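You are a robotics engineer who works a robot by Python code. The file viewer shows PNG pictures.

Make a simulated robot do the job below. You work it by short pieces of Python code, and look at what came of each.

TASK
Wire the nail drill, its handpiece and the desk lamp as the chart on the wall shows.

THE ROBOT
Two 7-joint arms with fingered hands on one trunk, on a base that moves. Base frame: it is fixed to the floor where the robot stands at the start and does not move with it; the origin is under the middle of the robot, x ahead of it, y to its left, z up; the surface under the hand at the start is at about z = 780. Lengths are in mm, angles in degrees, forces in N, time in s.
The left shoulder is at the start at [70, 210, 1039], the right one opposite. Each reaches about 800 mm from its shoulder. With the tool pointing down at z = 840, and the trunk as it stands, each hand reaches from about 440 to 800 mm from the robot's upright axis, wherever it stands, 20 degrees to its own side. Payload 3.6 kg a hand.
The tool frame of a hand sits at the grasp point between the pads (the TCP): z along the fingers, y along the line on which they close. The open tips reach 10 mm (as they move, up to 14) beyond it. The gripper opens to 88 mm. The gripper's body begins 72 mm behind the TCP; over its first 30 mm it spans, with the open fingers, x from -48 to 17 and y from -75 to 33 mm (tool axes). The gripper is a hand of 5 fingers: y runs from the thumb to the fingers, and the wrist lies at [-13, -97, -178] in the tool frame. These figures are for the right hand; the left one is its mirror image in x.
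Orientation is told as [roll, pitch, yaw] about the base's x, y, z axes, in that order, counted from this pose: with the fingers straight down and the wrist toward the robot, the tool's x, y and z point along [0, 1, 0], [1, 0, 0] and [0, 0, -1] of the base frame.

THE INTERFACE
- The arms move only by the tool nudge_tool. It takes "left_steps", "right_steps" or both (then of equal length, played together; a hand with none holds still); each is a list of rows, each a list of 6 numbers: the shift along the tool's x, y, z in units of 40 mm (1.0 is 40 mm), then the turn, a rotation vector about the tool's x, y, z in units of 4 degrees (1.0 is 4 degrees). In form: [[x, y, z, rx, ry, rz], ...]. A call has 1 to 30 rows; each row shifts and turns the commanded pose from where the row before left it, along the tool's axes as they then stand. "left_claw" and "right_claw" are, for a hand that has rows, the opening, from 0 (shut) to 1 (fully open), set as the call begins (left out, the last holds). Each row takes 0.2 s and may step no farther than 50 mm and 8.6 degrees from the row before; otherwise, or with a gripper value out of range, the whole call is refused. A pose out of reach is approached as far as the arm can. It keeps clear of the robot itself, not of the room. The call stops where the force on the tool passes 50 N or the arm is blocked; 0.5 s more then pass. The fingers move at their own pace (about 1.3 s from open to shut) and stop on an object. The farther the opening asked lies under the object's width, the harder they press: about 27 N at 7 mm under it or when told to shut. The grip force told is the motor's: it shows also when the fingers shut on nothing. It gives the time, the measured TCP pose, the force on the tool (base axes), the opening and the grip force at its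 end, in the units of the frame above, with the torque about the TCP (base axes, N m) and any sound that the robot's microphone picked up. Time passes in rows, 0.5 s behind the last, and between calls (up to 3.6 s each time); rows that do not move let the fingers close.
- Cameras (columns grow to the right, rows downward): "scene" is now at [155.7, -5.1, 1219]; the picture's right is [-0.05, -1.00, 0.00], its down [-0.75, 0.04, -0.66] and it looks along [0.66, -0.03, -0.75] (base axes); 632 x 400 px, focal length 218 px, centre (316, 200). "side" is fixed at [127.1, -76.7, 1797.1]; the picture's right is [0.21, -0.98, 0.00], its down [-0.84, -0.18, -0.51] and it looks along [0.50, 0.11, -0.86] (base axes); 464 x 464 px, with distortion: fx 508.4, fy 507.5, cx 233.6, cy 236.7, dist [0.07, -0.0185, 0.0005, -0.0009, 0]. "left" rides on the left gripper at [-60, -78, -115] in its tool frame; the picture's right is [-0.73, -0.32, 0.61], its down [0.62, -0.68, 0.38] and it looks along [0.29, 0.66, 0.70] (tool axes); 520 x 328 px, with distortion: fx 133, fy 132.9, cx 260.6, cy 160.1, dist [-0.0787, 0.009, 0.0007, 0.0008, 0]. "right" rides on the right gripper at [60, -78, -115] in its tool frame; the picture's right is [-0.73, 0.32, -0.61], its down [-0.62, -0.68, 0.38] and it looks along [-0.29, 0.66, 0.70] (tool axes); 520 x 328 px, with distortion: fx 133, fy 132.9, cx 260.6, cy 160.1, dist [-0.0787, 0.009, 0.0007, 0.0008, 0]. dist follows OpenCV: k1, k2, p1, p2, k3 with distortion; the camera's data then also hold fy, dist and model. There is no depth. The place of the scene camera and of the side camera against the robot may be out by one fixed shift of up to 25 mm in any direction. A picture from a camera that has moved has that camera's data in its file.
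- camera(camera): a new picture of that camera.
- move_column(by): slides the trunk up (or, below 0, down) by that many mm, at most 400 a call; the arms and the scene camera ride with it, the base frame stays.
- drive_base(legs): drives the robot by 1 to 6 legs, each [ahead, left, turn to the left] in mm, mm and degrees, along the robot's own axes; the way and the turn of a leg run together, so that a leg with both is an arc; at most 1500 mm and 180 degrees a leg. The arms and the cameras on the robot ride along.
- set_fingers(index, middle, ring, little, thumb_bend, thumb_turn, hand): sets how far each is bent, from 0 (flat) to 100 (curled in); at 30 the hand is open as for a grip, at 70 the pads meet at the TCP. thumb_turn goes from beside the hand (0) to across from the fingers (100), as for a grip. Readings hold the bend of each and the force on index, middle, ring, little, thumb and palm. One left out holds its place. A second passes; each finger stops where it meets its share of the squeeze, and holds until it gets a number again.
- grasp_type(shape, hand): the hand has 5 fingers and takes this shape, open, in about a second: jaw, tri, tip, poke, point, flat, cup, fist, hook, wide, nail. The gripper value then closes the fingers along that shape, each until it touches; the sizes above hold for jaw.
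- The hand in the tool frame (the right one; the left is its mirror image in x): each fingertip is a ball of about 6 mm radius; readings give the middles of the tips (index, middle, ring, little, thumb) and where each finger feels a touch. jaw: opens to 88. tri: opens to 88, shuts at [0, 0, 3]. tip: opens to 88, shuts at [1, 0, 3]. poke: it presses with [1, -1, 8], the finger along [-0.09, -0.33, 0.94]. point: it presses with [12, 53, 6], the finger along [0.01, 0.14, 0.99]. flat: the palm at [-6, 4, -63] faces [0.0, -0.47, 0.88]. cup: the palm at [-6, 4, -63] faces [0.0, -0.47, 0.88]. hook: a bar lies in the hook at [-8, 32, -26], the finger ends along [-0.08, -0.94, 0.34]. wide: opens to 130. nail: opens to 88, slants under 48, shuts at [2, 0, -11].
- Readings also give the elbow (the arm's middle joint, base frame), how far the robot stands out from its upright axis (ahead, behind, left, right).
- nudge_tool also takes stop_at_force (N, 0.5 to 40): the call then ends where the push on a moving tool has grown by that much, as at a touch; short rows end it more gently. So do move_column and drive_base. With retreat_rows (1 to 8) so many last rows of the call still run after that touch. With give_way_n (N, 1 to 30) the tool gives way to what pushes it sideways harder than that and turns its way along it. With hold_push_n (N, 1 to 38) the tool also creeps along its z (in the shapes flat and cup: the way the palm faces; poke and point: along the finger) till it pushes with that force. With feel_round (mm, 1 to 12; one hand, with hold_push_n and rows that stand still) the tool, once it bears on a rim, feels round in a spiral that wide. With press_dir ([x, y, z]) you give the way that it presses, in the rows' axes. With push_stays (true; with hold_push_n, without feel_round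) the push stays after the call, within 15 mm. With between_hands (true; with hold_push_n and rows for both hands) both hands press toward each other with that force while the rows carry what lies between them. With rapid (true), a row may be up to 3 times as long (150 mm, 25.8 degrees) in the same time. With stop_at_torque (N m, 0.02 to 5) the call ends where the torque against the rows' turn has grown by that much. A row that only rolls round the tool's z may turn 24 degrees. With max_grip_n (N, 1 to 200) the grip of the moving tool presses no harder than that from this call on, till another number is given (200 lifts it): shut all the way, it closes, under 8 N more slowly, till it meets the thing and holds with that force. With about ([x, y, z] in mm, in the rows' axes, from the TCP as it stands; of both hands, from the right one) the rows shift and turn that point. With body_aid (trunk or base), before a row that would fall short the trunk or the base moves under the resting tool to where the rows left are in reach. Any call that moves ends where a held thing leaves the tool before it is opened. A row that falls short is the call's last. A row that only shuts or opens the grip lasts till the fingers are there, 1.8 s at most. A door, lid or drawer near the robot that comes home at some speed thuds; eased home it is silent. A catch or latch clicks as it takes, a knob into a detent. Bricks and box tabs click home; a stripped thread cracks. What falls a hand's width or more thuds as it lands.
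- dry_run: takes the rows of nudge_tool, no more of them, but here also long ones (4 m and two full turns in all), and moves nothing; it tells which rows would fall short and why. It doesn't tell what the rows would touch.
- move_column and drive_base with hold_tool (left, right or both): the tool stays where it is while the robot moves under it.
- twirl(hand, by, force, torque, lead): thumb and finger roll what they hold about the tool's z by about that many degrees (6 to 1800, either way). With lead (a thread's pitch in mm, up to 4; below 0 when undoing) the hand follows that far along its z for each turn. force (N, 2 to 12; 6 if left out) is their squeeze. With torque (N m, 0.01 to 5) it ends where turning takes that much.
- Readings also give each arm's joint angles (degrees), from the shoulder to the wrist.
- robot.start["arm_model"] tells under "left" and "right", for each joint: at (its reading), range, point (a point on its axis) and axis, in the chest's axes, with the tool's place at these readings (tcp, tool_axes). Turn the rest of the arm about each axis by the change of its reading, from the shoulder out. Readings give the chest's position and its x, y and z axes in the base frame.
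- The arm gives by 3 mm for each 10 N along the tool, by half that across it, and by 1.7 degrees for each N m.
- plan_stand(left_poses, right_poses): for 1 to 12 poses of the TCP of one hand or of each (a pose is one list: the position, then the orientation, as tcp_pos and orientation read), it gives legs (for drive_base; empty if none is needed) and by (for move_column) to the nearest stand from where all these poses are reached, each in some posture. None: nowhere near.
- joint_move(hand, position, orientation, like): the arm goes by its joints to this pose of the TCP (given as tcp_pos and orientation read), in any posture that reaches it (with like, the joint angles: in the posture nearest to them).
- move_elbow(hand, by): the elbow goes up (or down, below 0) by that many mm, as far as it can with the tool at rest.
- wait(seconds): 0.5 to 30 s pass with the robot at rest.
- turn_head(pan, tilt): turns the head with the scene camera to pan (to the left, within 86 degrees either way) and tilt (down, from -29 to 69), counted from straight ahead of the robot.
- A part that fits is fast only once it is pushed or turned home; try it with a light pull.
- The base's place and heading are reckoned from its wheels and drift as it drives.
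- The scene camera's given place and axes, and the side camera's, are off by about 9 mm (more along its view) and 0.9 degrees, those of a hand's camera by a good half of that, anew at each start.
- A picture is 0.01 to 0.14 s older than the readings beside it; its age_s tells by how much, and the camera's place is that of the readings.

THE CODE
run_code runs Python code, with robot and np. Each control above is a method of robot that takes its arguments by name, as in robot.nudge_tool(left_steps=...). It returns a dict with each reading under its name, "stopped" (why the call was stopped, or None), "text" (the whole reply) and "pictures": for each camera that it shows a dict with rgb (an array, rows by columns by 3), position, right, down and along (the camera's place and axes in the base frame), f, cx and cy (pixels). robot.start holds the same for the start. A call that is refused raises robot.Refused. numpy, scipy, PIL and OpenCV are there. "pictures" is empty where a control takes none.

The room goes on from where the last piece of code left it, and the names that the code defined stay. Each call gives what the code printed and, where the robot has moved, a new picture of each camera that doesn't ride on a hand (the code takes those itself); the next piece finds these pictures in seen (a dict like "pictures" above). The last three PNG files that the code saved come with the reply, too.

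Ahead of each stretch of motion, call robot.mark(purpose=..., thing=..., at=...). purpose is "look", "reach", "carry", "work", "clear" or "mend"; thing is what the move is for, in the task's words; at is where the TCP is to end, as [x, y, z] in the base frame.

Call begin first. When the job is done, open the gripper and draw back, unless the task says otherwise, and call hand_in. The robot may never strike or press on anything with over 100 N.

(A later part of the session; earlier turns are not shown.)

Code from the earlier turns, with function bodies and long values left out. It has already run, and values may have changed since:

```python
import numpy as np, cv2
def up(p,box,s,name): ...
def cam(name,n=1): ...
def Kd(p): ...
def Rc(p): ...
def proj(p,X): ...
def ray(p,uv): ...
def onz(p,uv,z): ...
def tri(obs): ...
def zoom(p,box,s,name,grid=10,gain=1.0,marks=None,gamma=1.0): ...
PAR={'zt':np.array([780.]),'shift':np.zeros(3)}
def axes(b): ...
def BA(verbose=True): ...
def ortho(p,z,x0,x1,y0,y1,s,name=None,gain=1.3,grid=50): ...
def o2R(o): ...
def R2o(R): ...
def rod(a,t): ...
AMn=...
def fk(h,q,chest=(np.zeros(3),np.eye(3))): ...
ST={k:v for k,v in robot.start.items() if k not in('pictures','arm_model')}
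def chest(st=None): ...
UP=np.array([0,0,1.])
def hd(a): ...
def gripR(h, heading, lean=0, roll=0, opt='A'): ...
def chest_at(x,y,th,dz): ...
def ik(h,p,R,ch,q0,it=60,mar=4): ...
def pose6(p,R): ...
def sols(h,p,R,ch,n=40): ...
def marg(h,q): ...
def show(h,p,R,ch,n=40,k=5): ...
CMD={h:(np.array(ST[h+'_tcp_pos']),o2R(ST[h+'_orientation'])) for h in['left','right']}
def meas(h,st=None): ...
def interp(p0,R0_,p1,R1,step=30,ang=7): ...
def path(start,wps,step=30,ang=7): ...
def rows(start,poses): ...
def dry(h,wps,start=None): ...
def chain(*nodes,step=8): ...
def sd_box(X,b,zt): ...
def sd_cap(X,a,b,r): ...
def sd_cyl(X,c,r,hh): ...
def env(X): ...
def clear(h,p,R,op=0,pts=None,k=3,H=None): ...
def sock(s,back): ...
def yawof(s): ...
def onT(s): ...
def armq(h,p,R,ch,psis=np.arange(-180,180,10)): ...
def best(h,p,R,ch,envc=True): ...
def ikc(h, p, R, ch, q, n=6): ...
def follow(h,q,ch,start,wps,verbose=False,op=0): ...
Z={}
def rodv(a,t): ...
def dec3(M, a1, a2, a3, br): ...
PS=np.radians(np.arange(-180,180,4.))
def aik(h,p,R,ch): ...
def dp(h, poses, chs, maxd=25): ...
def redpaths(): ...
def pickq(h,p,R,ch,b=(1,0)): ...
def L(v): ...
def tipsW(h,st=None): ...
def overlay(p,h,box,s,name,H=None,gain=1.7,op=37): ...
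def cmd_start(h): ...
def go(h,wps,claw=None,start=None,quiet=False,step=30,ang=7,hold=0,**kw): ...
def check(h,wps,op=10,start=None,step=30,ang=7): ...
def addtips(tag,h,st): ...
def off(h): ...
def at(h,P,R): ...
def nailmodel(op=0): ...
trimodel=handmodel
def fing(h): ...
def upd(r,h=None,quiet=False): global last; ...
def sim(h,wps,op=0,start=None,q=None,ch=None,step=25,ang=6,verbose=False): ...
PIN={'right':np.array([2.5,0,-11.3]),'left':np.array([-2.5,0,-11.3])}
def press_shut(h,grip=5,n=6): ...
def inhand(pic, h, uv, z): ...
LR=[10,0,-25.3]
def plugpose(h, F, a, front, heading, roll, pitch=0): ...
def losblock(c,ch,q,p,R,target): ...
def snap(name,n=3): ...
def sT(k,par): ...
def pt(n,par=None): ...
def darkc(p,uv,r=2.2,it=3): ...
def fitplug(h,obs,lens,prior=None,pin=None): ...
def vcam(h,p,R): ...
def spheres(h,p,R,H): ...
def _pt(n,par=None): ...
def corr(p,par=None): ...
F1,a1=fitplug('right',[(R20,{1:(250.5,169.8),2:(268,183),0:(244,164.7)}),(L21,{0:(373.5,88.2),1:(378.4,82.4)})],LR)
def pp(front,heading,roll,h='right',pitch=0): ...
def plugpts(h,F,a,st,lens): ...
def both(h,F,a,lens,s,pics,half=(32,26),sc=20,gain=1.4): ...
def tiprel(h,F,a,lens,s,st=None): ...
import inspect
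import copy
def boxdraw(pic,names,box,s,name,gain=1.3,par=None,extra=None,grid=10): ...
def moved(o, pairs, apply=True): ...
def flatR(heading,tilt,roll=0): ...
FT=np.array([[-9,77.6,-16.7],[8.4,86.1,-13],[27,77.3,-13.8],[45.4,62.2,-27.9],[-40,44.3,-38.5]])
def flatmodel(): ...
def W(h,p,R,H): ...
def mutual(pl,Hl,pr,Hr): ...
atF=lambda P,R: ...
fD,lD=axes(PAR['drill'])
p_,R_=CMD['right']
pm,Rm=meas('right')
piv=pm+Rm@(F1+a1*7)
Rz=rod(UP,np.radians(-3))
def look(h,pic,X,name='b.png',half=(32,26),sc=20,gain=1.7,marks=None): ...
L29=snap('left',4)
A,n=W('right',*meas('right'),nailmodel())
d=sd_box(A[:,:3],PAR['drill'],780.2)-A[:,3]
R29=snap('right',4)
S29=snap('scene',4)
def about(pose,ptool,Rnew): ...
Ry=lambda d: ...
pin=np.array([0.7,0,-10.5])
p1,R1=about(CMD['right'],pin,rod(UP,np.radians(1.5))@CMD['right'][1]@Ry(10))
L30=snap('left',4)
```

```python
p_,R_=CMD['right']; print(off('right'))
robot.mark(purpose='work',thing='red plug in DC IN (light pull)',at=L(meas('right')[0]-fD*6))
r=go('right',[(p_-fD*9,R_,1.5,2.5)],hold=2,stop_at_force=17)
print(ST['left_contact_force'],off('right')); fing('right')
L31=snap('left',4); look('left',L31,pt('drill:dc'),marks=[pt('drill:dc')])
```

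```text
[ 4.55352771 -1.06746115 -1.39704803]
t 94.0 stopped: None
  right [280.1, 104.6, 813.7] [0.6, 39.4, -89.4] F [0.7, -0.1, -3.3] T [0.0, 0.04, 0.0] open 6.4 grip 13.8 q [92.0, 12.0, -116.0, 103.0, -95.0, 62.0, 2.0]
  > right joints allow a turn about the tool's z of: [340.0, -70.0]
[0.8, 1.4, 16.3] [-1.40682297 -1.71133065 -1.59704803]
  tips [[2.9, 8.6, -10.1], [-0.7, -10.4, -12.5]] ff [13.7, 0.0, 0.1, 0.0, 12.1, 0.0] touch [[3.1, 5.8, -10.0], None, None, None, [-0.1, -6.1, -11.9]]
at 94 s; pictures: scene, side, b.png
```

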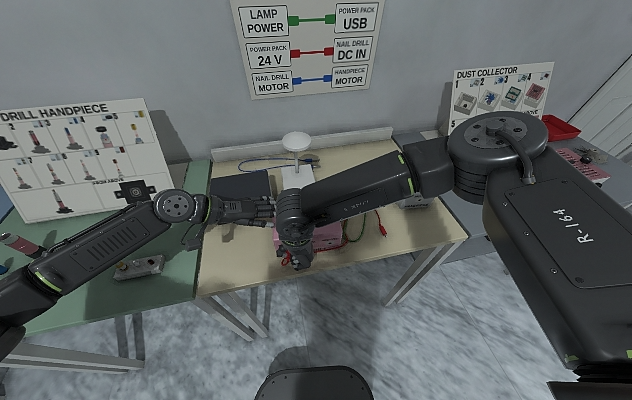

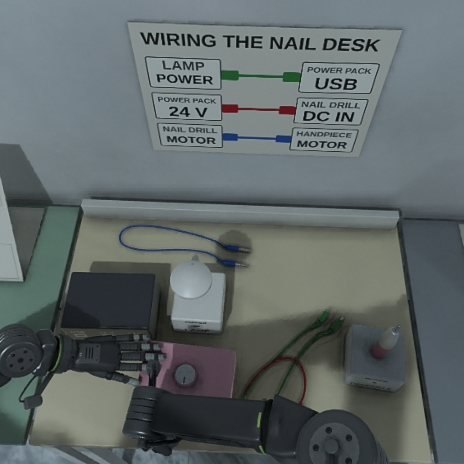

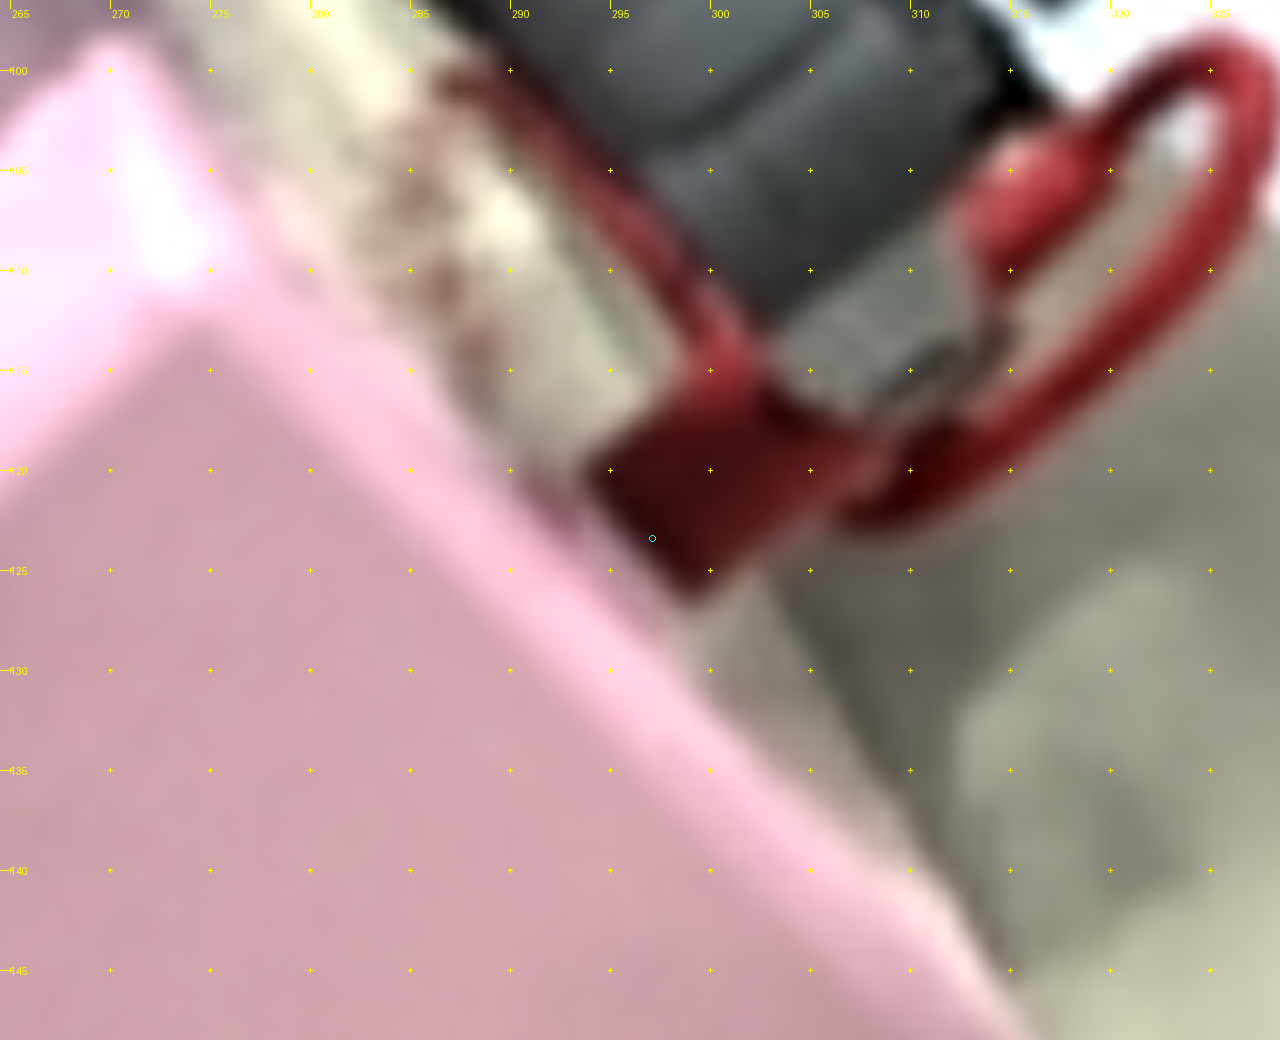

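```python
p_,R_=CMD['right']
r=go('right',[(p_-fD*3-[0,0,.5],R_,1.0,2.5)],hold=2,stop_at_force=4)
L32=snap('left',4); look('left',L32,pt('drill:dc'),'c.png',marks=[pt('drill:dc')])
S32=snap('scene',5); D32=snap('side',5)
zoom(S32,(325,195,405,260),16,'a.png',grid=5,gain=1.5)
zoom(D32,(225,300,355,410),10,'b.png',grid=10,gain=1.7)
```

```text
t 95.6 stopped: stopped in row 5 (right hand): the force on the tool changed by as much as was asked; the commanded pose now lies on the row's line, as far along as the tool got
  right [279.3, 104.2, 813.4] [0.7, 39.4, -89.4] F [3.8, 1.3, -1.0] T [0.01, 0.0, 0.02] open 6.1 grip 13.9 q [92.0, 12.0, -116.0, 103.0, -95.0, 62.0, 2.0]
  > right joints allow a turn about the tool's z of: [340.0, -70.0]
  > stopped in row 5 (right hand): the force on the tool changed by as much as was asked; the commanded pose now lies on the row's line, as far along as the tool got
at 96 s; pictures: scene, side, c.png, a.png, b.png
```

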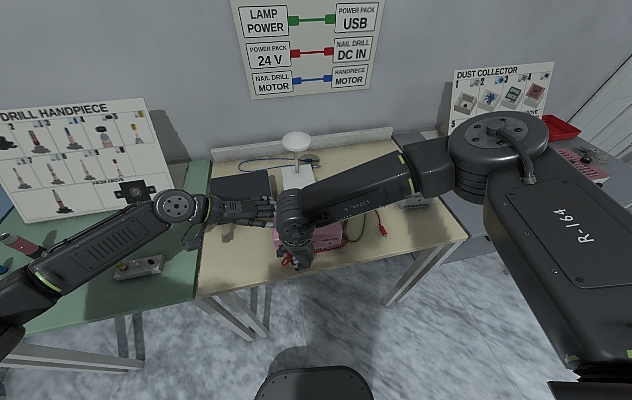

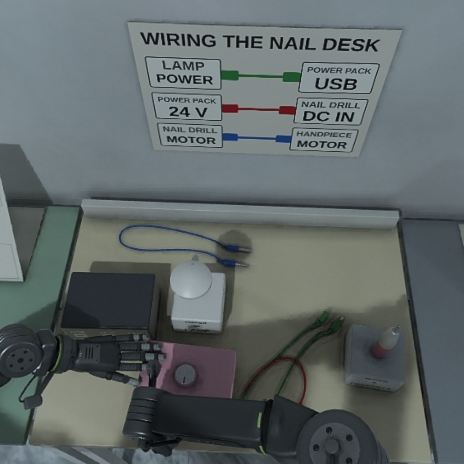

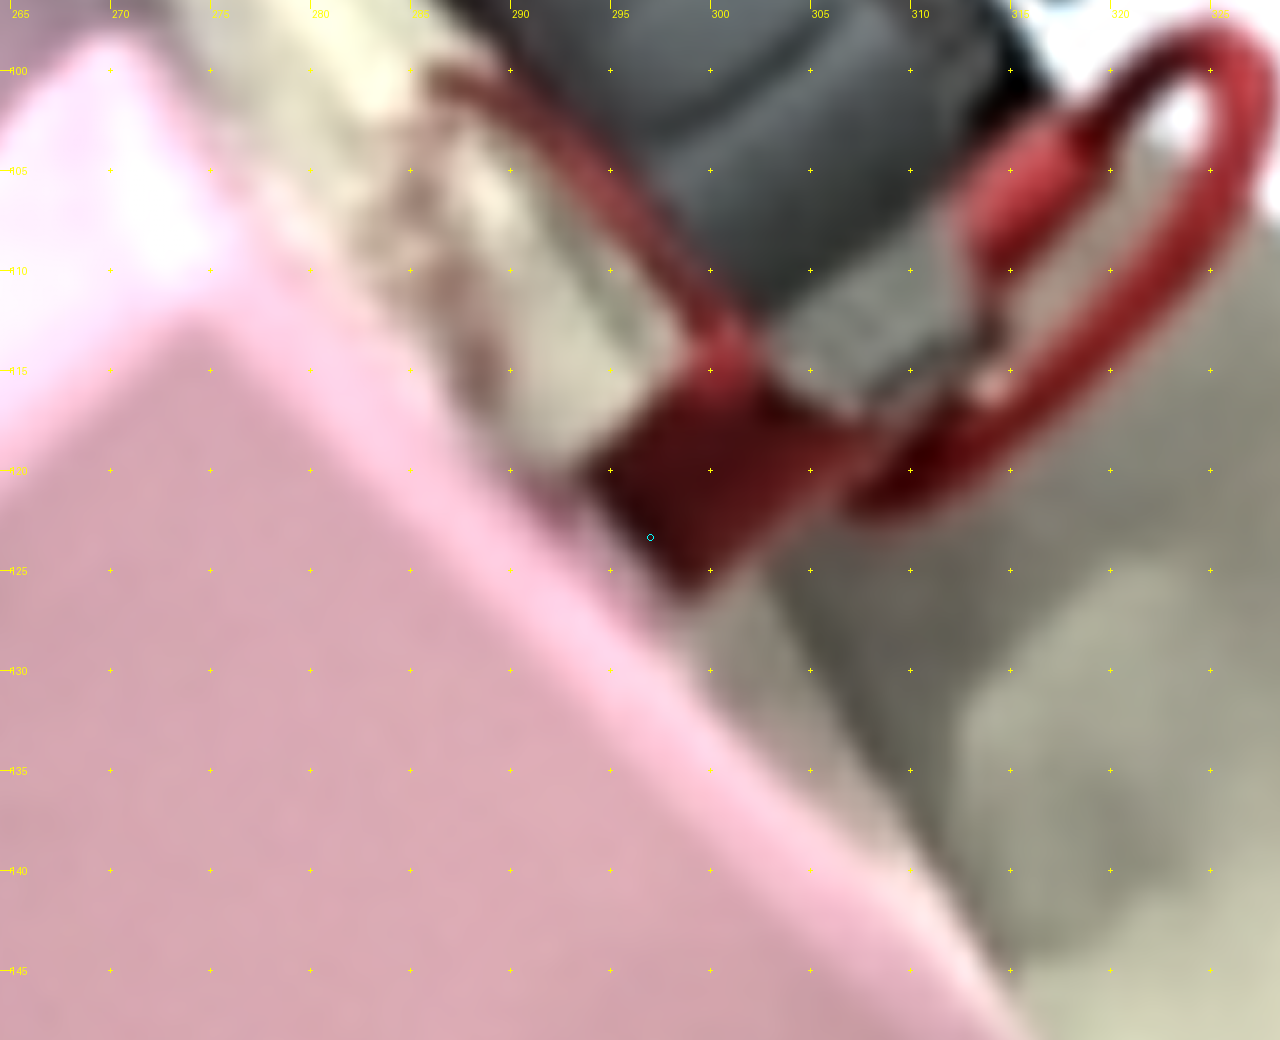

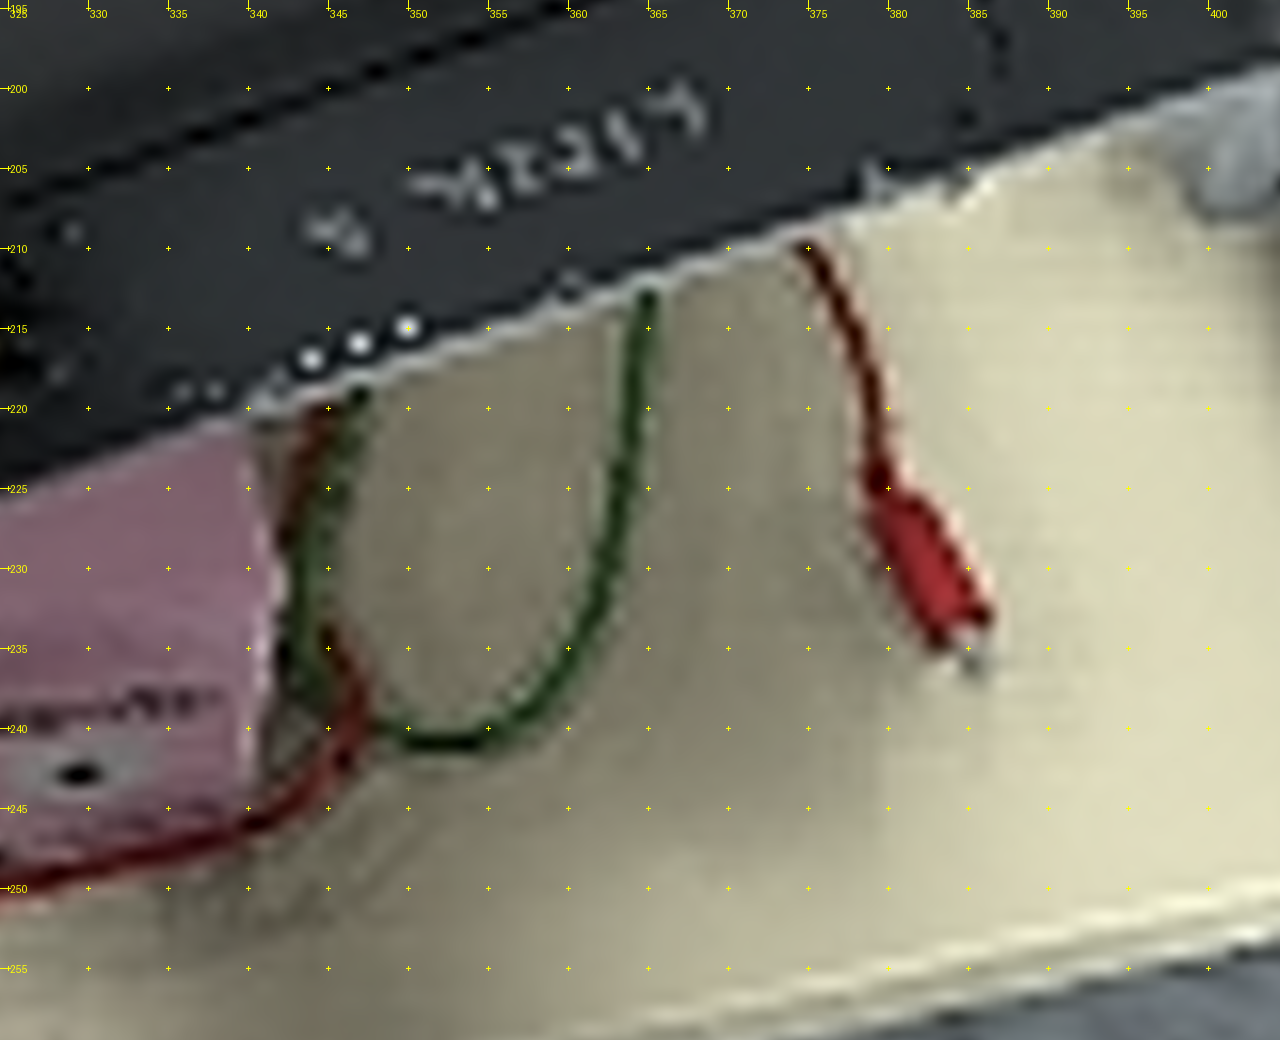

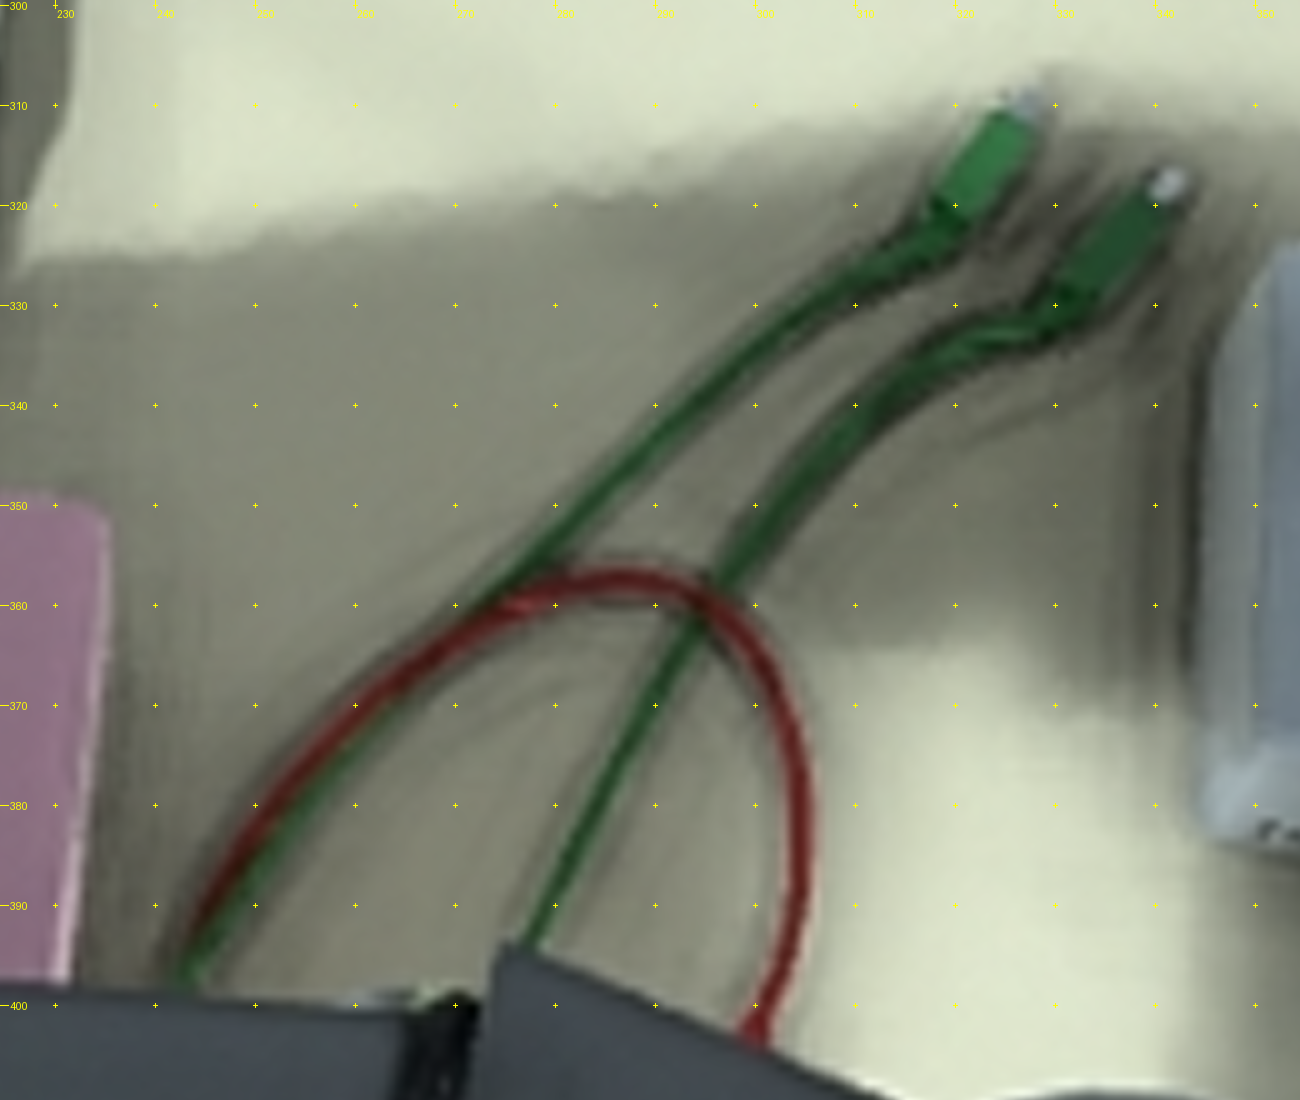

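```python
cS=corr(S32); cD=corr(D32)
def head2(c,front,rear,z):
    a=onz(c,front,z); b=onz(c,rear,z); d=a-b; print('front',a.round(1),'rear',b.round(1),'len',np.linalg.norm(d).round(1),'heading',np.degrees(np.arctan2(d[1],d[0])).round(1)); return a,b
head2(cS,(384.2,234),(380,225.8),786)
head2(cD,(326,311),(319.5,320.3),784); head2(cD,(340,319),(332,328.5),784)
gl=[onz(cD,u,782) for u in[(319.5,320.3),(316,325),(305,331),(290,344),(275,358),(258,376),(244,396)]]+[onz(cS,u,782) for u in[(343.5,228),(343.5,236),(348,240),(353,241),(358,238.5),(362,231),(364,218)]]+[onz(cD,u,782) for u in[(285,378),(296,358),(310,341),(322,333),(329,332),(332,328.5)]]
print(np.round(gl)[:,:2].tolist(),np.linalg.norm(np.diff(gl,axis=0),axis=1).sum())
rl=[onz(cS,u,784) for u in[(325,250),(338,247),(345,243),(347,238),(344.5,233),(342.5,227)]]+[onz(cD,u,784) for u in[(245,391),(255,376),(272,361),(287,357.5),(298,362),(304,376),(304,392),(300,403)]]
print(np.round(rl)[:,:2].tolist(),np.linalg.norm(np.diff(rl,axis=0),axis=1).cumsum().round())
for h in('left','right'): print(h,AMn[h]['rng'].tolist(),Z[h][4].max())
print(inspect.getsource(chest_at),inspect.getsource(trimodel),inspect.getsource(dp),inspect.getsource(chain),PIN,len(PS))
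```

```text
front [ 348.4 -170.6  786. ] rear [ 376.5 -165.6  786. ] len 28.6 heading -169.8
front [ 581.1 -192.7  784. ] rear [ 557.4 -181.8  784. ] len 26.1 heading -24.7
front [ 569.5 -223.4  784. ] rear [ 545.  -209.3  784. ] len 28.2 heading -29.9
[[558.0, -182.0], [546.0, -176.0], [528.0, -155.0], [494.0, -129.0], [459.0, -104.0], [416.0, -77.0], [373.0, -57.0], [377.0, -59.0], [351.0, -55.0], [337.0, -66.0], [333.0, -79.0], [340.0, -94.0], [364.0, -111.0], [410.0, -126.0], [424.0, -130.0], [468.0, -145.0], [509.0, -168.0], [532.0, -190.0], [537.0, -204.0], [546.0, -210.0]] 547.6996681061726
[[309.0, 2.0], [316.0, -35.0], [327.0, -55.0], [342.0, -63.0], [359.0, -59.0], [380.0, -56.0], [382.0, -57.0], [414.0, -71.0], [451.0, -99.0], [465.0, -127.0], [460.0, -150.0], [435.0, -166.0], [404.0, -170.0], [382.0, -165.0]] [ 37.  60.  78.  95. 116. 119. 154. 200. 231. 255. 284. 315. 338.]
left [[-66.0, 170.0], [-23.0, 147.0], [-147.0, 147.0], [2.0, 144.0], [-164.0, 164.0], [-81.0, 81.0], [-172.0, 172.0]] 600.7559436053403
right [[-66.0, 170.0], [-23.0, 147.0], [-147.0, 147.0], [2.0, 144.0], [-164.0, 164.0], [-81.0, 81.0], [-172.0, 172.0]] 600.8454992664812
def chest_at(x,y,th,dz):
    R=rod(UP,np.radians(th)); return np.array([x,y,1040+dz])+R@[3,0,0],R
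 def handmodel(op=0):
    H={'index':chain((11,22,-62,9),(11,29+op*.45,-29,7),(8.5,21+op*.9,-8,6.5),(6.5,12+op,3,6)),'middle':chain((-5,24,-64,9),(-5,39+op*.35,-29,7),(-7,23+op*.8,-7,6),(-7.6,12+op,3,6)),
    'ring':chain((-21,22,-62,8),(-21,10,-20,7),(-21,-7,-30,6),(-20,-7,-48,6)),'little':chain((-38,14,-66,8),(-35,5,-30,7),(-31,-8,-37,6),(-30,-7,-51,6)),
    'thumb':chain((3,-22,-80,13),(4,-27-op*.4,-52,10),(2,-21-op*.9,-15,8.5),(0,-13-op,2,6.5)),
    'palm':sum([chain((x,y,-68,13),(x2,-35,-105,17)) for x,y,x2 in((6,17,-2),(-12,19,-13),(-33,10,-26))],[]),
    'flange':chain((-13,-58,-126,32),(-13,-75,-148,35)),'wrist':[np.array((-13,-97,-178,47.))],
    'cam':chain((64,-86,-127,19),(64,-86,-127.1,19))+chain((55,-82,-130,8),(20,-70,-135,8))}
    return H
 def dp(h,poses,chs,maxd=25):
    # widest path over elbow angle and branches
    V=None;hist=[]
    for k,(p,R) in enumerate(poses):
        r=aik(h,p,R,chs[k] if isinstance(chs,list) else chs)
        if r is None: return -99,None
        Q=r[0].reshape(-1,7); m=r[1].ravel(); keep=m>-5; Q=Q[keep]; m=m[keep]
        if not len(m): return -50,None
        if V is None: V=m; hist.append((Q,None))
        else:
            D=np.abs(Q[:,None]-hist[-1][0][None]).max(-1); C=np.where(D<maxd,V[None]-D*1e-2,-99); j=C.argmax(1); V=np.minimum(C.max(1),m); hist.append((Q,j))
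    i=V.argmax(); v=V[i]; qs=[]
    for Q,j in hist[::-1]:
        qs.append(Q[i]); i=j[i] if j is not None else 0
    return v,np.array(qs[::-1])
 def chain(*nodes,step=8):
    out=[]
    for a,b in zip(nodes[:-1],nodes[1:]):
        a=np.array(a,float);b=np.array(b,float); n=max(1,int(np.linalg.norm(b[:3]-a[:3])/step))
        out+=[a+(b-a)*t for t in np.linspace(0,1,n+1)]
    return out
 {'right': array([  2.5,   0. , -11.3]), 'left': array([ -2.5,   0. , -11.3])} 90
at 96 s; pictures: none, as the robot has not moved
```

```python
def evalpose(h,p,R,ch):
    r=aik(h,p,R,ch)
    if r is None: return np.full((2,2),-99.),None
    Q,mg,E=r; Wr=p+R@np.array([-13 if h=='right' else 13,-97,-178.])
    t=np.linspace(0.12,1,8)[:,None,None]; X=Wr+(E-Wr)[None]*t; rad=np.linspace(42,62,8)[:,None]
    d=np.min(list(env(X.reshape(-1,3)).values()),axis=0).reshape(8,-1); d=np.minimum(d,X[...,2]-790)-rad
    sc=np.minimum(mg,(d.min(0)/1.5)[None,None]); return sc.max(-1),(Q,sc,E)
def plugat(h,P,heading,lean,roll,opt):
    return at(h,P,gripR(h,heading,lean,roll,opt))
PARn=copy.deepcopy(PAR); print(PAR['drill'])
PAR['drill'][:3]=[279,26,8.5]
def ins(h,s,back,lean,roll,opt): return plugat(h,sock(s,back),PAR[s.split(':')[0]][2],lean,roll,opt)
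def brace(h,P,hdg,tilt=15):
    R=flatR(hdg,tilt,4 if h=='left' else -4); return (np.array(P,float)-R@(FT[1]*[1 if h=='left' else -1,1,1]),R)
TK={'T1 R':('right',plugat('right',[366,-168,786],190,0,0,'B')),'T2 R':('right',plugat('right',[577,-75,786],-15,0,0,'B')),
'T1 L':('left',plugat('left',[366,-168,786],190,0,0,'A')),'T2 L':('left',plugat('left',[577,-75,786],-15,0,0,'A')),
'gL R35':('right',plugat('right',[563,-184,786],-25,35,0,'B')),'gL L25':('left',plugat('left',[563,-184,786],-25,25,0,'B')),
'lamp R35':('right',ins('right','lamp:pw',34,35,0,'B')),'lamp L25':('left',ins('left','lamp:pw',34,25,0,'B')),
'lampbr L':('left',brace('left',[510,95,852],-70,25)),'lampbr R':('right',brace('right',[520,40,852],85)),
'r2 R45':('right',plugat('right',[577,-75,786],-15,45,0,'B')),'24 R':('right',ins('right','pack:24',30,45,25,'B')),'usb R':('right',ins('right','pack:usb',34,40,0,'B')),
'packbr L':('left',brace('left',[470,275,868],-70)),'mot R':('right',ins('right','drill:mot',50,45,0,'B')),'drillbr L':('left',brace('left',[355,85,873],-70)),
'hp R':('right',ins('right','hp:mot',50,35,0,'B')),'hpbr L':('left',brace('left',[470,-258,852],-75))}
for k,(h,(p_,R_)) in TK.items(): print(k,p_.round(0),R2o(R_).round(0),clear(h,p_,R_,3,None,2,flatmodel() if 'br' in k else nailmodel(3)))
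xs=[-300,-220,-135,-60,0,50]; ys=[-350,-250,-150,-50,55,150,250,350]
for k,(h,(p_,R_)) in TK.items():
    print(k)
    for x in xs: print('  %5d'%x,' | '.join(' '.join('%3d'%max(-9,evalpose(h,p_,R_,chest_at(x,y,0,dz))[0].max()) for y in ys) for dz in(0,100,200)))
PAR['drill']=PARn['drill'].copy()
```

```text
15  -9  -9  -9  -9  -9
     50   6   0   1   2   3  -9  -9  -9 |  13   4   2   2  -4  -9  -9  -9 |  18  13  12   5  -9  -9  -9  -9
lamp R35
   -300  -9  -9  -9  -9  -9  -9  -9  -9 |  -9  -9  -9  -9  -9  -9  -9  -9 |  -9  -9  -9  -9  -9  -9  -9  -9
   -220  -9  -9  -9  24  42  43  38  27 |  -9  -9  -9  16  37  46  41  28 |  -9  -9  -9  -9  -9  27  16  -9
   -135  -9  -9  17  36  45  44  43  36 |  -9  -9  13  33  47  48  47  41 |  -9  -9  -9  26  44  50  50  42
    -60  -9   2  23  41  33  29  32  39 |  -9  -1  21  40  41  37  40  48 |  -9  -9  16  35  50  51  51  51
      0  -9   5  24  30  19  15  18  28 |  -9   4  24  38  28  24  27  36 |  -9  -2  21  39  42  39  41  50
     50  -9   5  20  21   9   5   8  18 |  -9   5  24  29  18  14  17  27 |  -9   2  23  41  33  30  32  41
lamp L25
   -300  -9  -9  -9  -9  -9  -9  -9  -9 |  -9  -9  -9  -9  -9  -9  -9  -9 |  -9  -9  -9  -9  -9  -9  -9  -9
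   -220   9  31  40  43  40  24  -9  -9 |  -9  34  43  48  36  18  -9  -9 |  -9  -9  28  34  20  -9  -9  -9
   -135  28  37  42  44  43  36  17  -9 |  33  45  49  49  49  34  14  -9 |  31  47  55  56  43  27   0  -9
    -60  30  38  31  28  33  39  23   2 |  39  46  38  35  40  39  21  -1 |  43  55  51  49  50  36  17  -9
      0  40  26  17  15  19  30  24   5 |  42  34  25  22  27  36  24   3 |  48  47  39  36  41  39  21  -1
     50  33  17   7   4   9  21  22   5 |  40  25  15  13  18  28  23   5 |  52  38  30  27  32  35  23   2
lampbr L
   -300  -9  -9  -9  -9  -9  -9  -9  -9 |  -9  -9  -9  -9  -9  -9  -9  -9 |  -9  -9  -9  -9  -9  -9  -9  -9
   -220  -9  -9  -9  -9  20  -9  -9  -9 |  -9  -9  -9  -9  -9  -9  -9  -9 |  -9  -9  -9  -9  -9  -9  -9  -9
   -135  -9  -2  19  29  35  38  33  12 |  -9  -9  24  35  40  43  30   4 |  -9  -9  16  36  43  38  20  -9
    -60  -9  13  25  32  39  41  41  24 |  -9  20  32  39  43  46  40  22 |  -9  19  36  46  49  49  35  16
      0   5  24  26  34  30  32  41  28 |   8  24  35  39  35  37  42  27 |  -9  29  42  48  47  49  41  23
     50  10  27  33  22  18  20  29  29 |  12  25  37  28  24  26  35  29 |  14  33  47  40  36  38  44  27
lampbr R
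   -300  -9  -9  -9  -9  -9  -9  -9  -9 |  -9  -9  -9  -9  -9  -9  -9  -9 |  -9  -9  -9  -9  -9  -9  -9  -9
   -220  -9  -9  -9  -9  -9  -9  -9  -9 |  -9  -9  -9  -9  -9  -9  -9  -9 |  -9  -9  -9  -9  -9  -9  -9  -9
   -135  -9  -9  14  29  23  12  -9  -9 |  -9  -9  -9  22  22  -9  -9  -9 |  -9  -9  -9  -9  -9  -9  -9  -9
    -60  -9  13  16  20  27  27  15  -5 |  -9   9  22  24  30  30  16  -9 |  -9  -9  20  30  36  28   6  -9
      0   0   9  12  13  20  30  20   6 |  -9  12  15  18  25  32  25   9 |  -9  12  23  25  30  37  25   0
     50  -2   9   9   9  14  27  23  13 |   0  10  10  13  22  29  30  14 |  -9  13  21  23  27  32  32  14
r2 R45
   -300  -9  -9  -9  -9  -9  -9  -9  -9 |  -9  -9  -9  -9  -9  -9  -9  -9 |  -9  -9  -9  -9  -9  -9  -9  -9
   -220  -9  -9  -9  -9  -9  -9  -9  -9 |  -9  -9  -9  -9  -9  -9  -9  -9 |  -9  -9  -9  -9  -9  -9  -9  -9
   -135  -9  -9  23  40  49  53  49  20 |  -9  -9  -9  33  47  48  32  -9 |  -9  -9  -9  -9  -9  -9  -9  -9
    -60  -9  14  32  38  44  50  54  46 |  -9   7  29  45  50  54  55  47 |  -9  -9  17  37  50  55  42  -9
      0  -2  18  19  26  35  37  46  50 |  -9  16  30  35  45  49  57  52 |  -9   5  28  45  52  56  57  44
     50   2   9  12  16  24  26  35  49 |  -2  19  21  28  35  37  46  54 |  -9  13  32  41  49  55  60  54
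24 R
   -300  -9  -9  -9  -9  -9  29  41  41 |  -9  -9  -9  -9  -9  23  40  47 |  -9  -9  -9  -9  -9  -9  15  24
   -220  -9  -9  -9  -1  24  40  40  42 |  -9  -9  -9  -9  21  38  46  49 |  -9  -9  -9  -9  11  32  47  56
   -135  -9  -9  -9  10  29  35  31  30 |  -9  -9  -9   8  29  37  38  37 |  -9  -9  -9   0  25  41  46  50
    -60  -9  -9  -9  12  27  23  14  13 |  -9  -9  -9  12  26  30  22  20 |  -9  -9  -9   8  28  34  36  35
      0  -9  -9  -8  10  23  12   2   0 |  -9  -9  -8  11  22  20  11   9 |  -9  -9  -9  11  24  26  26  24
     50  -9  -9  -9   7  18   4  -9  -9 |  -9  -9  -8   8  16  13   3   1 |  -9  -9  -9  12  18  18  19  17
usb R
   -300  -9  -9  -9  -9  -9  19  37  41 |  -9  -9  -9  -9  -9  -9  31  45 |  -9  -9  -9  -9  -9  -9  -9  -9
   -220  -9  -9  -9  -9  14  33  40  41 |  -9  -9  -9  -9   8  29  43  43 |  -9  -9  -9  -9  -9  20  38  48
   -135  -9  -9  -9  -1  21  38  35  30 |  -9  -9  -9  -6  19  37  41  39 |  -9  -9  -9  -9  13  32  44  46
    -60  -9  -9  -9   3  23  30  19  13 |  -9  -9  -9   1  23  39  28  23 |  -9  -9  -9  -5  20  37  42  38
      0  -9  -9  -9   2  21  20   7   1 |  -9  -9  -9   3  22  29  17  12 |  -9  -9  -9   0  22  38  32  28
     50  -9  -9  -9   1  18  12  -1  -9 |  -9  -9  -9   3  21  22   9   3 |  -9  -9  -9   1  23  35  26  21
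packbr L
   -300  -9  -9  -9  -9  -9  -9  -9  -9 |  -9  -9  -9  -9  -9  -9  -9  -9 |  -9  -9  -9  -9  -9  -9  -9  -9
   -220  -9  -9  -9  -9  12  28  36  40 |  -9  -9  -9  -9  -9  29  39  37 |  -9  -9  -9  -9  -9  -9  -9  -9
   -135  -9  -9  -9  11  28  37  43  48 |  -9  -9  -9  12  32  42  47  51 |  -9  -9  -9  -9  31  43  50  46
    -60  -9  -9   0  20  31  38  33  35 |  -9  -9   0  23  37  44  40  42 |  -9  -9  -9  23  41  51  53  55
      0  -9  -9   6  26  34  24  19  21 |  -9  -9   9  27  40  30  26  28 |  -9  -9   5  30  47  43  39  41
     50  -9  -9   9  28  24  13   8  11 |  -9  -9  13  33  31  20  16  18 |  -9  -9  12  33  44  34  29  32
mot R
   -300   1  22  41  36  32  34  43  35 |  -4  20  38  45  41  43  52  38 |  -9  13  33  49  56  59  53  35
   -220   5  24  29  18  14  17  26  41 |   3  24  38  28  24  26  35  43 |  -3  20  39  43  39  42  50  42
   -135   4  20  15   2  -2   0  11  28 |   5  24  24  13   8  11  21  37 |   3  23  40  30  26  28  37  46
    -60   1  11   5  -9  -9  -9   1  19 |   4  14  15   3  -1   1  12  28 |   4  24  32  21  17  19  29  21
      0  -2   2   0  -9  -9  -9  -4  15 |   2   7   8  -1  -9  -3   7  24 |   2  21  28  17  12  15  16  40
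     50  -7  -5  -3  -9  -9  -9  -9  12 |   0   2   7  -3  -9  -5   5  23 |  -1  14  26  15  11  13  23  36
drillbr L
   -300  -9  -9  19  32  39  43  34  14 |  -9  -9  20  35  44  46  31   7 |  -9  -9  -9  33  44  38  20  -9
   -220  -9  13  27  38  45  46  44  26 |  -9  16  32  43  49  51  42  24 |  -9   9  33  47  53  52  37  18
   -135   2  22  32  29  24  25  33  31 |   4  23  37  35  30  32  39  30 |  -9  26  42  48  43  44  45  27
    -60   7  26  25  13   7   9  18  31 |  11  31  32  20  14  16  24  32 |  10  31  44  33  28  29  37  30
      0   8  26  15   2  -4  -2   7  23 |  14  33  22   9   3   5  14  29 |  14  34  35  23  18  20  28  32
     50   8  24   8  -9  -9  -9   0  17 |  15  34  16   2  -4  -2   8  23 |  14  37  29  17  11  13  22  29
hp R
   -300  29  44  42  34  13  -9  -9  -9 |  21  38  45  34  -9  -9  -9  -9 |  -9  -9  -9  -9  -9  -9  -9  -9
   -220  42  48  48  43  32  16  -9  -9 |  39  53  52  47  36  11  -9  -9 |  31  46  56  48  30  -9  -9  -9
   -135  41  33  33  38  36  24   4  -9 |  47  41  41  46  43  29  -9  -9 |  42  56  55  58  45  26  -9  -9
    -60  24  16  15  21  35  33  13  -9 |  32  25  24  30  43  34  15  -9 |  47  39  39  44  53  36   4  -9
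      0  13   4   3  10  24  35  16  -9 |  21  14  13  19  32  40  17  -9 |  36  29  28  34  46  39  16  -9
     50   4  -5  -9   1  16  33  16  -7 |  14   5   4  11  25  40  20  -9 |  29  22  21  27  39  41  19  -9
hpbr L
   -300  -9  -9  -9  -9  -9  -9  -9  -9 |  -9  -9  -9  -9  -9  -9  -9  -9 |  -9  -9  -9  -9  -9  -9  -9  -9
   -220  24  33  32  -9  -9  -9  -9  -9 |  21  32  19  -9  -9  -9  -9  -9 |  -9  -9  -9  -9  -9  -9  -9  -9
   -135  37  38  35  32  11  -9  -9  -9 |  41  40  37  29   2  -9  -9  -9 |  40  42  37  19  -9  -9  -9  -9
    -60  40  34  26  22  20  -1  -9  -9 |  40  36  30  27  18  -9  -9  -9 |  42  39  37  31  10  -9  -9  -9
      0  26  24  21  14  14   4  -9  -9 |  34  32  25  21  20   1  -9  -9 |  41  37  34  30  18  -9  -9  -9
     50  15  13  15  10   7   5  -9  -9 |  24  21  21  16  16   4  -9  -9 |  38  35  31  26  19   0  -9  -9
at 96 s; pictures: none, as the robot has not moved
```

```python
PAR['drill'][:3]=[279,26,8.5]
for k,(h,(p_,R_)) in TK.items(): print(k,p_.round(0),R2o(R_).round(0),clear(h,p_,R_,3,None,2,flatmodel() if 'br' in k else nailmodel(3)))
xs=[-135,-60,0,50]; ys=[-250,-150,-50,55,150,250]
for k in list(TK)[:6]:
    h,(p_,R_)=TK[k]; print(k)
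    for x in xs: print('  %5d'%x,' | '.join(' '.join('%3d'%max(-9,evalpose(h,p_,R_,chest_at(x,y,0,dz))[0].max()) for y in ys) for dz in(100,200)))
PAR['drill']=PARn['drill'].copy()
```

```text
T1 R [ 364. -168.  775.] [  0.   0. -80.] [(29, 'drill', 'cam'), (67, 'knob', 'wrist')]
T2 R [579. -76. 775.] [ 0.  0. 75.] [(57, 'lamp', 'index'), (81, 'piece', 'wrist')]
T1 L [ 368. -168.  775.] [  0.   0. -80.] [(32, 'drill', 'cam'), (66, 'knob', 'wrist')]
T2 L [575. -74. 775.] [ 0.  0. 75.] [(57, 'lamp', 'index'), (75, 'piece', 'wrist')]
gL R35 [ 571. -188.  778.] [-35.   0.  65.] [(9, 'piece', 'wrist'), (18, 'hp', 'thumb')]
gL L25 [ 569. -187.  777.] [  25.    0. -115.] [(14, 'hp', 'index'), (62, 'lamp', 'cam')]
lamp R35 [453.  60. 813.] [-35.  -0.  98.] [(-6, 'drill', 'cam'), (19, 'lamp', 'little')]
lamp L25 [452.  60. 812.] [ 25.   0. -82.] [(11, 'lamp', 'little'), (12, 'drill', 'palm')]
lampbr L [476. 174. 834.] [  4.  -3. -72.] [(0, 'lamp', 'middle'), (15, 'pack', 'thumb')]
lampbr R [508. -40. 819.] [ -4. -13.  87.] [(0, 'lamp', 'middle'), (36, 'stem', 'ring')]
r2 R45 [586. -78. 780.] [-45.   0.  75.] [(52, 'lamp', 'index'), (71, 'drill', 'cam')]
24 R [414. 168. 815.] [-45.  25. 101.] [(5, 'drill', 'cam'), (16, 'pack', 'little')]
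usb R [388. 278. 813.] [-40.  -0. 101.] [(16, 'pack', 'little'), (40, 'drill', 'cam')]
packbr L [438. 350. 835.] [  4. -13. -72.] [(-1, 'pack', 'middle'), (157, 'lamp', 'middle')]
mot R [245. -35. 815.] [-45.   0.  98.] [(36, 'drill', 'little'), (85, 'knob', 'little')]
drillbr L [323. 160. 840.] [  4. -13. -72.] [(0, 'drill', 'middle'), (28, 'knob', 'index')]
hp R [ 400. -296.  813.] [-35.   0.  93.] [(32, 'hp', 'little'), (63, 'piece', 'little')]
hpbr L [ 444. -181.  819.] [  4. -13. -77.] [(0, 'hp', 'middle'), (19, 'piece', 'middle')]
T1 R
   -135  -8   2   4   5   5   8 |  -9   4   5   8  11  16
    -60  -5   5   5   3   2   5 |  -6   3   5   5   7  12
      0  -5   5   4   0  -1   5 |  -5   4   3   2   3   8
     50  -5   4   4  -1  -4   7 |  -6   3   2   0   0   6
T2 R
   -135  -9  -9  -9  -9  -9  -9 |  -9  -9  -9  -9  -9  -9
    -60  -9  -9  23  30  19  -9 |  -9  -9  -9  -9  -9  -9
      0  -9   9  10  18  29  23 |  -9  -9  21  27  33  -9
     50   1   7   8  11  20  30 |  -9  13  16  20  30  31
T1 L
   -135  38  38  31   9  -9  -9 |  41  40  23  -9  -9  -9
    -60  36  35  34  17  -6  -9 |  41  40  32  11  -9  -9
      0  23  29  29  19   0  -9 |  39  39  35  16  -9  -9
     50  14  20  21  20   1  -9 |  30  35  31  18  -3  -9
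T2 L
   -135  -9  -9  -9  -9  -9  -9 |  -9  -9  -9  -9  -9  -9
    -60   8  -9  -9  -9  -9  -9 |  -9  -9  -9  -9  -9  -9
      0   6   4  -4  -9  -9  -9 |  10   7  -9  -9  -9  -9
     50   5   4   0  -9  -9  -9 |   8   6  -9  -9  -9  -9
gL R35
   -135  13  21  25  27  28  -9 |  -9  -9  20  -9  -9  -9
    -60  15  20  21  24  27  29 |  15  20  24  28  29  -9
      0  14  15  18  22  26  28 |  15  19  23  27  28  30
     50  10  11  16  21  25  28 |  13  17  22  26  28  29
gL L25
   -135  -9  -9  -9  -9  -9  -9 |  -9  -9  -9  -9  -9  -9
    -60  17  15  -9  -9  -9  -9 |  -9  -9  -9  -9  -9  -9
      0  11   5   8  -9  -9  -9 |  17  15  -9  -9  -9  -9
     50   4   2   2  -4  -9  -9 |  13  12   5  -9  -9  -9
at 96 s; pictures: none, as the robot has not moved
```

```python
PAR['drill'][:3]=[279,42,8.5]
TK={'T1':('right',plugat('right',[366,-168,786],190,0,0,'B')),'T2':('right',plugat('right',[575,-70,786],-20,0,0,'B')),
'gL':('right',plugat('right',[563,-184,786],-25,35,0,'B')),'lamp':('right',ins('right','lamp:pw',34,25,0,'B')),'lbr':('left',brace('left',[510,95,852],-70,25)),
'hook':('left',brace('left',[432,58,855],6,60)),
'r2':('right',plugat('right',[575,-70,786],-25,45,0,'B')),'24':('right',ins('right','pack:24',30,45,38,'B')),'usb':('right',ins('right','pack:usb',34,40,0,'B')),
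'pbr':('left',brace('left',[470,275,868],-70))}
print(list(TK)); res=[]
for x in(-135,-100,-60,-20):
  for y in(55,130,200,270,340):
    for th in(-30,-15,0,15):
      for dz in(100,200,280):
        ch=chest_at(x,y,th,dz); v=[]
        for k,(h,(p_,R_)) in TK.items():
            v.append(round(evalpose(h,p_,R_,ch)[0].max()))
            if v[-1]<3: break
        else: res.append((min(v),x,y,th,dz,v))
for r_ in sorted(res)[::-1][:22]: print(r_)
PAR['drill']=PARn['drill'].copy()
```

```text
['T1', 'T2', 'gL', 'lamp', 'lbr', 'hook', 'r2', '24', 'usb', 'pbr']
(7, -20, 130, 15, 280, [10, 26, 30, 51, 30, 7, 57, 20, 44, 47])
(7, -20, 55, 15, 280, [7, 36, 28, 54, 39, 16, 58, 20, 33, 37])
(5, -20, 130, -15, 100, [5, 21, 27, 46, 29, 20, 51, 18, 22, 29])
(5, -20, 55, -15, 100, [5, 23, 25, 39, 29, 18, 42, 9, 8, 38])
(4, -20, 130, 0, 200, [4, 33, 29, 47, 50, 20, 56, 20, 36, 50])
(4, -20, 55, 0, 200, [4, 34, 28, 50, 50, 21, 55, 18, 22, 46])
(4, -60, 130, 15, 200, [4, 38, 29, 44, 30, 5, 57, 19, 42, 44])
(4, -60, 55, 0, 100, [4, 32, 25, 46, 44, 21, 51, 19, 23, 38])
(3, -20, 130, 15, 200, [3, 36, 29, 36, 37, 7, 56, 14, 38, 47])
(3, -20, 130, 15, 100, [3, 26, 26, 22, 41, 8, 38, 14, 24, 44])
(3, -60, 130, 15, 100, [3, 33, 26, 30, 36, 6, 47, 18, 30, 43])
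(3, -60, 55, 15, 200, [3, 35, 28, 46, 39, 15, 56, 20, 37, 35])
(3, -100, 130, 15, 100, [3, 31, 27, 40, 28, 3, 55, 21, 36, 40])
at 96 s; pictures: none, as the robot has not moved
```

```python
for st in[(-60,130,0,200),(-100,200,0,200),(-135,55,0,100),(-135,55,0,200),(-80,130,0,130)]:
    ch=chest_at(*st); print(st)
    for lean in(-20,-10,0,10):
        o=[]
        for hdg,roll in((190,0),(190,6),(200,0),(200,6)):
            p_,R_=plugat('right',[366,-168,786],hdg,lean,roll,'B'); sc,(Q,S_,E)=evalpose('right',p_,R_,ch); i=np.unravel_index(S_.argmax(),S_.shape); o.append((round(sc.max()),i[:2]))
        print('  ',lean,[(a,int(b[0]),int(b[1])) for a,b in o],Q[i].round(0),E[i[2]].round(0))
    print('  others',{k:round(evalpose(h,p_,R_,ch)[0].max()) for k,(h,(p_,R_)) in TK.items()})
sc,(Q,S_,E)=evalpose('right',*meas('right'),chest()); d=np.abs(Q-ST['right_joint angles']).max(-1); print(np.unravel_index(d.argmin(),d.shape),d.min())
```

```text
(-60, 130, 0, 200)
   -20 [(5, 1, 0), (9, 1, 0), (11, 1, 1), (9, 1, 1)] [-12.   8.   1. 109. -18. -72.  82.] [ -21. -123.  937.]
   -10 [(6, 1, 0), (10, 1, 0), (6, 1, 0), (11, 1, 0)] [  80.   46. -136.  107. -146.   68.  -14.] [ 231. -287. 1179.]
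   0 [(7, 1, 1), (10, 1, 1), (7, 1, 0), (11, 1, 1)] [  81.   42. -135.  102.   47.  -70.  154.] [ 245. -272. 1183.]
   10 [(5, 1, 0), (9, 1, 0), (6, 1, 1), (9, 1, 1)] [  81.   39. -134.   97.   58.  -72.  143.] [ 257. -256. 1183.]
  others {'T1': 7, 'T2': -99, 'gL': 29, 'lamp': 54, 'lbr': 50, 'hook': 20, 'r2': 52, '24': 24, 'usb': 34, 'pbr': 51}
(-100, 200, 0, 200)
   -20 [(12, 1, 1), (14, 1, 1), (17, 1, 1), (20, 1, 1)] [ 53.  62. -99.  99.  19. -61. 150.] [ 104. -267. 1133.]
   -10 [(12, 1, 0), (17, 1, 0), (16, 1, 1), (20, 1, 1)] [  73.   55. -124.   96.   35.  -61.  148.] [ 154. -248. 1170.]
   0 [(12, 1, 0), (15, 1, 1), (13, 1, 1), (17, 1, 0)] [  79.   49. -130.   91. -132.   63.  -41.] [ 180. -228. 1181.]
   10 [(9, 1, 0), (13, 1, 0), (11, 1, 1), (13, 1, 1)] [  79.   45. -129.   85.   58.  -68.  128.] [ 197. -210. 1178.]
  others {'T1': 12, 'T2': -99, 'gL': -99, 'lamp': 51, 'lbr': 38, 'hook': 8, 'r2': 41, '24': 31, 'usb': 42, 'pbr': 52}
(-135, 55, 0, 100)
   -20 [(4, 1, 0), (7, 1, 0), (6, 1, 0), (10, 1, 0)] [  96.   35. -137.  110. -135.   71.   -7.] [ 199. -316. 1148.]
   -10 [(5, 1, 0), (8, 1, 0), (6, 1, 1), (10, 1, 1)] [  97.   33. -136.  105.   57.  -71.  160.] [ 205. -304. 1153.]
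   0 [(5, 1, 1), (8, 1, 1), (6, 1, 0), (9, 1, 0)] [  99.   28. -138.   99. -109.   71.  -31.] [ 216. -281. 1164.]
   10 [(4, 1, 1), (6, 1, 1), (4, 1, 0), (7, 1, 0)] [  99.   23. -140.   92.  -98.   73.  -43.] [ 226. -255. 1167.]
  others {'T1': 5, 'T2': -99, 'gL': 27, 'lamp': 47, 'lbr': 41, 'hook': 21, 'r2': 47, '24': 21, 'usb': 20, 'pbr': 32}
(-135, 55, 0, 200)
   -20 [(8, 1, 0), (12, 1, 0), (9, 1, 0), (14, 1, 0)] [  77.   32. -132.   95. -145.   67.   -7.] [ 196. -300. 1162.]
   -10 [(9, 1, 0), (13, 1, 0), (10, 1, 0), (13, 1, 0)] [  79.   30. -130.   91. -132.   68.  -20.] [ 204. -288. 1168.]
   0 [(8, 1, 1), (11, 1, 1), (9, 1, 0), (13, 1, 1)] [  81.   25. -133.   85.   61.  -68.  149.] [ 217. -265. 1177.]
   10 [(7, 1, 1), (10, 1, 1), (7, 1, 0), (11, 1, 0)] [  82.   20. -136.   77. -106.   69.  -44.] [ 226. -239. 1179.]
  others {'T1': 8, 'T2': -99, 'gL': -99, 'lamp': 41, 'lbr': 44, 'hook': 23, 'r2': 17, '24': 19, 'usb': 14, 'pbr': 31}
(-80, 130, 0, 130)
   -20 [(3, 1, 0), (7, 1, 0), (4, 1, 0), (10, 1, 0)] [  88.   54. -136.  117. -151.   71.  -11.] [ 188. -315. 1145.]
   -10 [(4, 1, 0), (8, 1, 0), (4, 1, 1), (9, 1, 1)] [  91.   50. -135.  114.   42.  -72.  158.] [ 202. -303. 1153.]
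   0 [(4, 1, 1), (7, 1, 1), (5, 1, 0), (9, 1, 0)] [  94.   44. -138.  109. -125.   72.  -30.] [ 224. -281. 1167.]
   10 [(4, 1, 0), (7, 1, 1), (3, 1, 1), (6, 1, 0)] [  96.   38. -141.  103. -113.   73.  -40.] [ 243. -257. 1176.]
  others {'T1': 4, 'T2': -99, 'gL': 28, 'lamp': 51, 'lbr': 47, 'hook': 20, 'r2': 52, '24': 24, 'usb': 36, 'pbr': 46}
(np.int64(1), np.int64(0), np.int64(18)) 0.6508798786639716
at 96 s; pictures: none, as the robot has not moved
```

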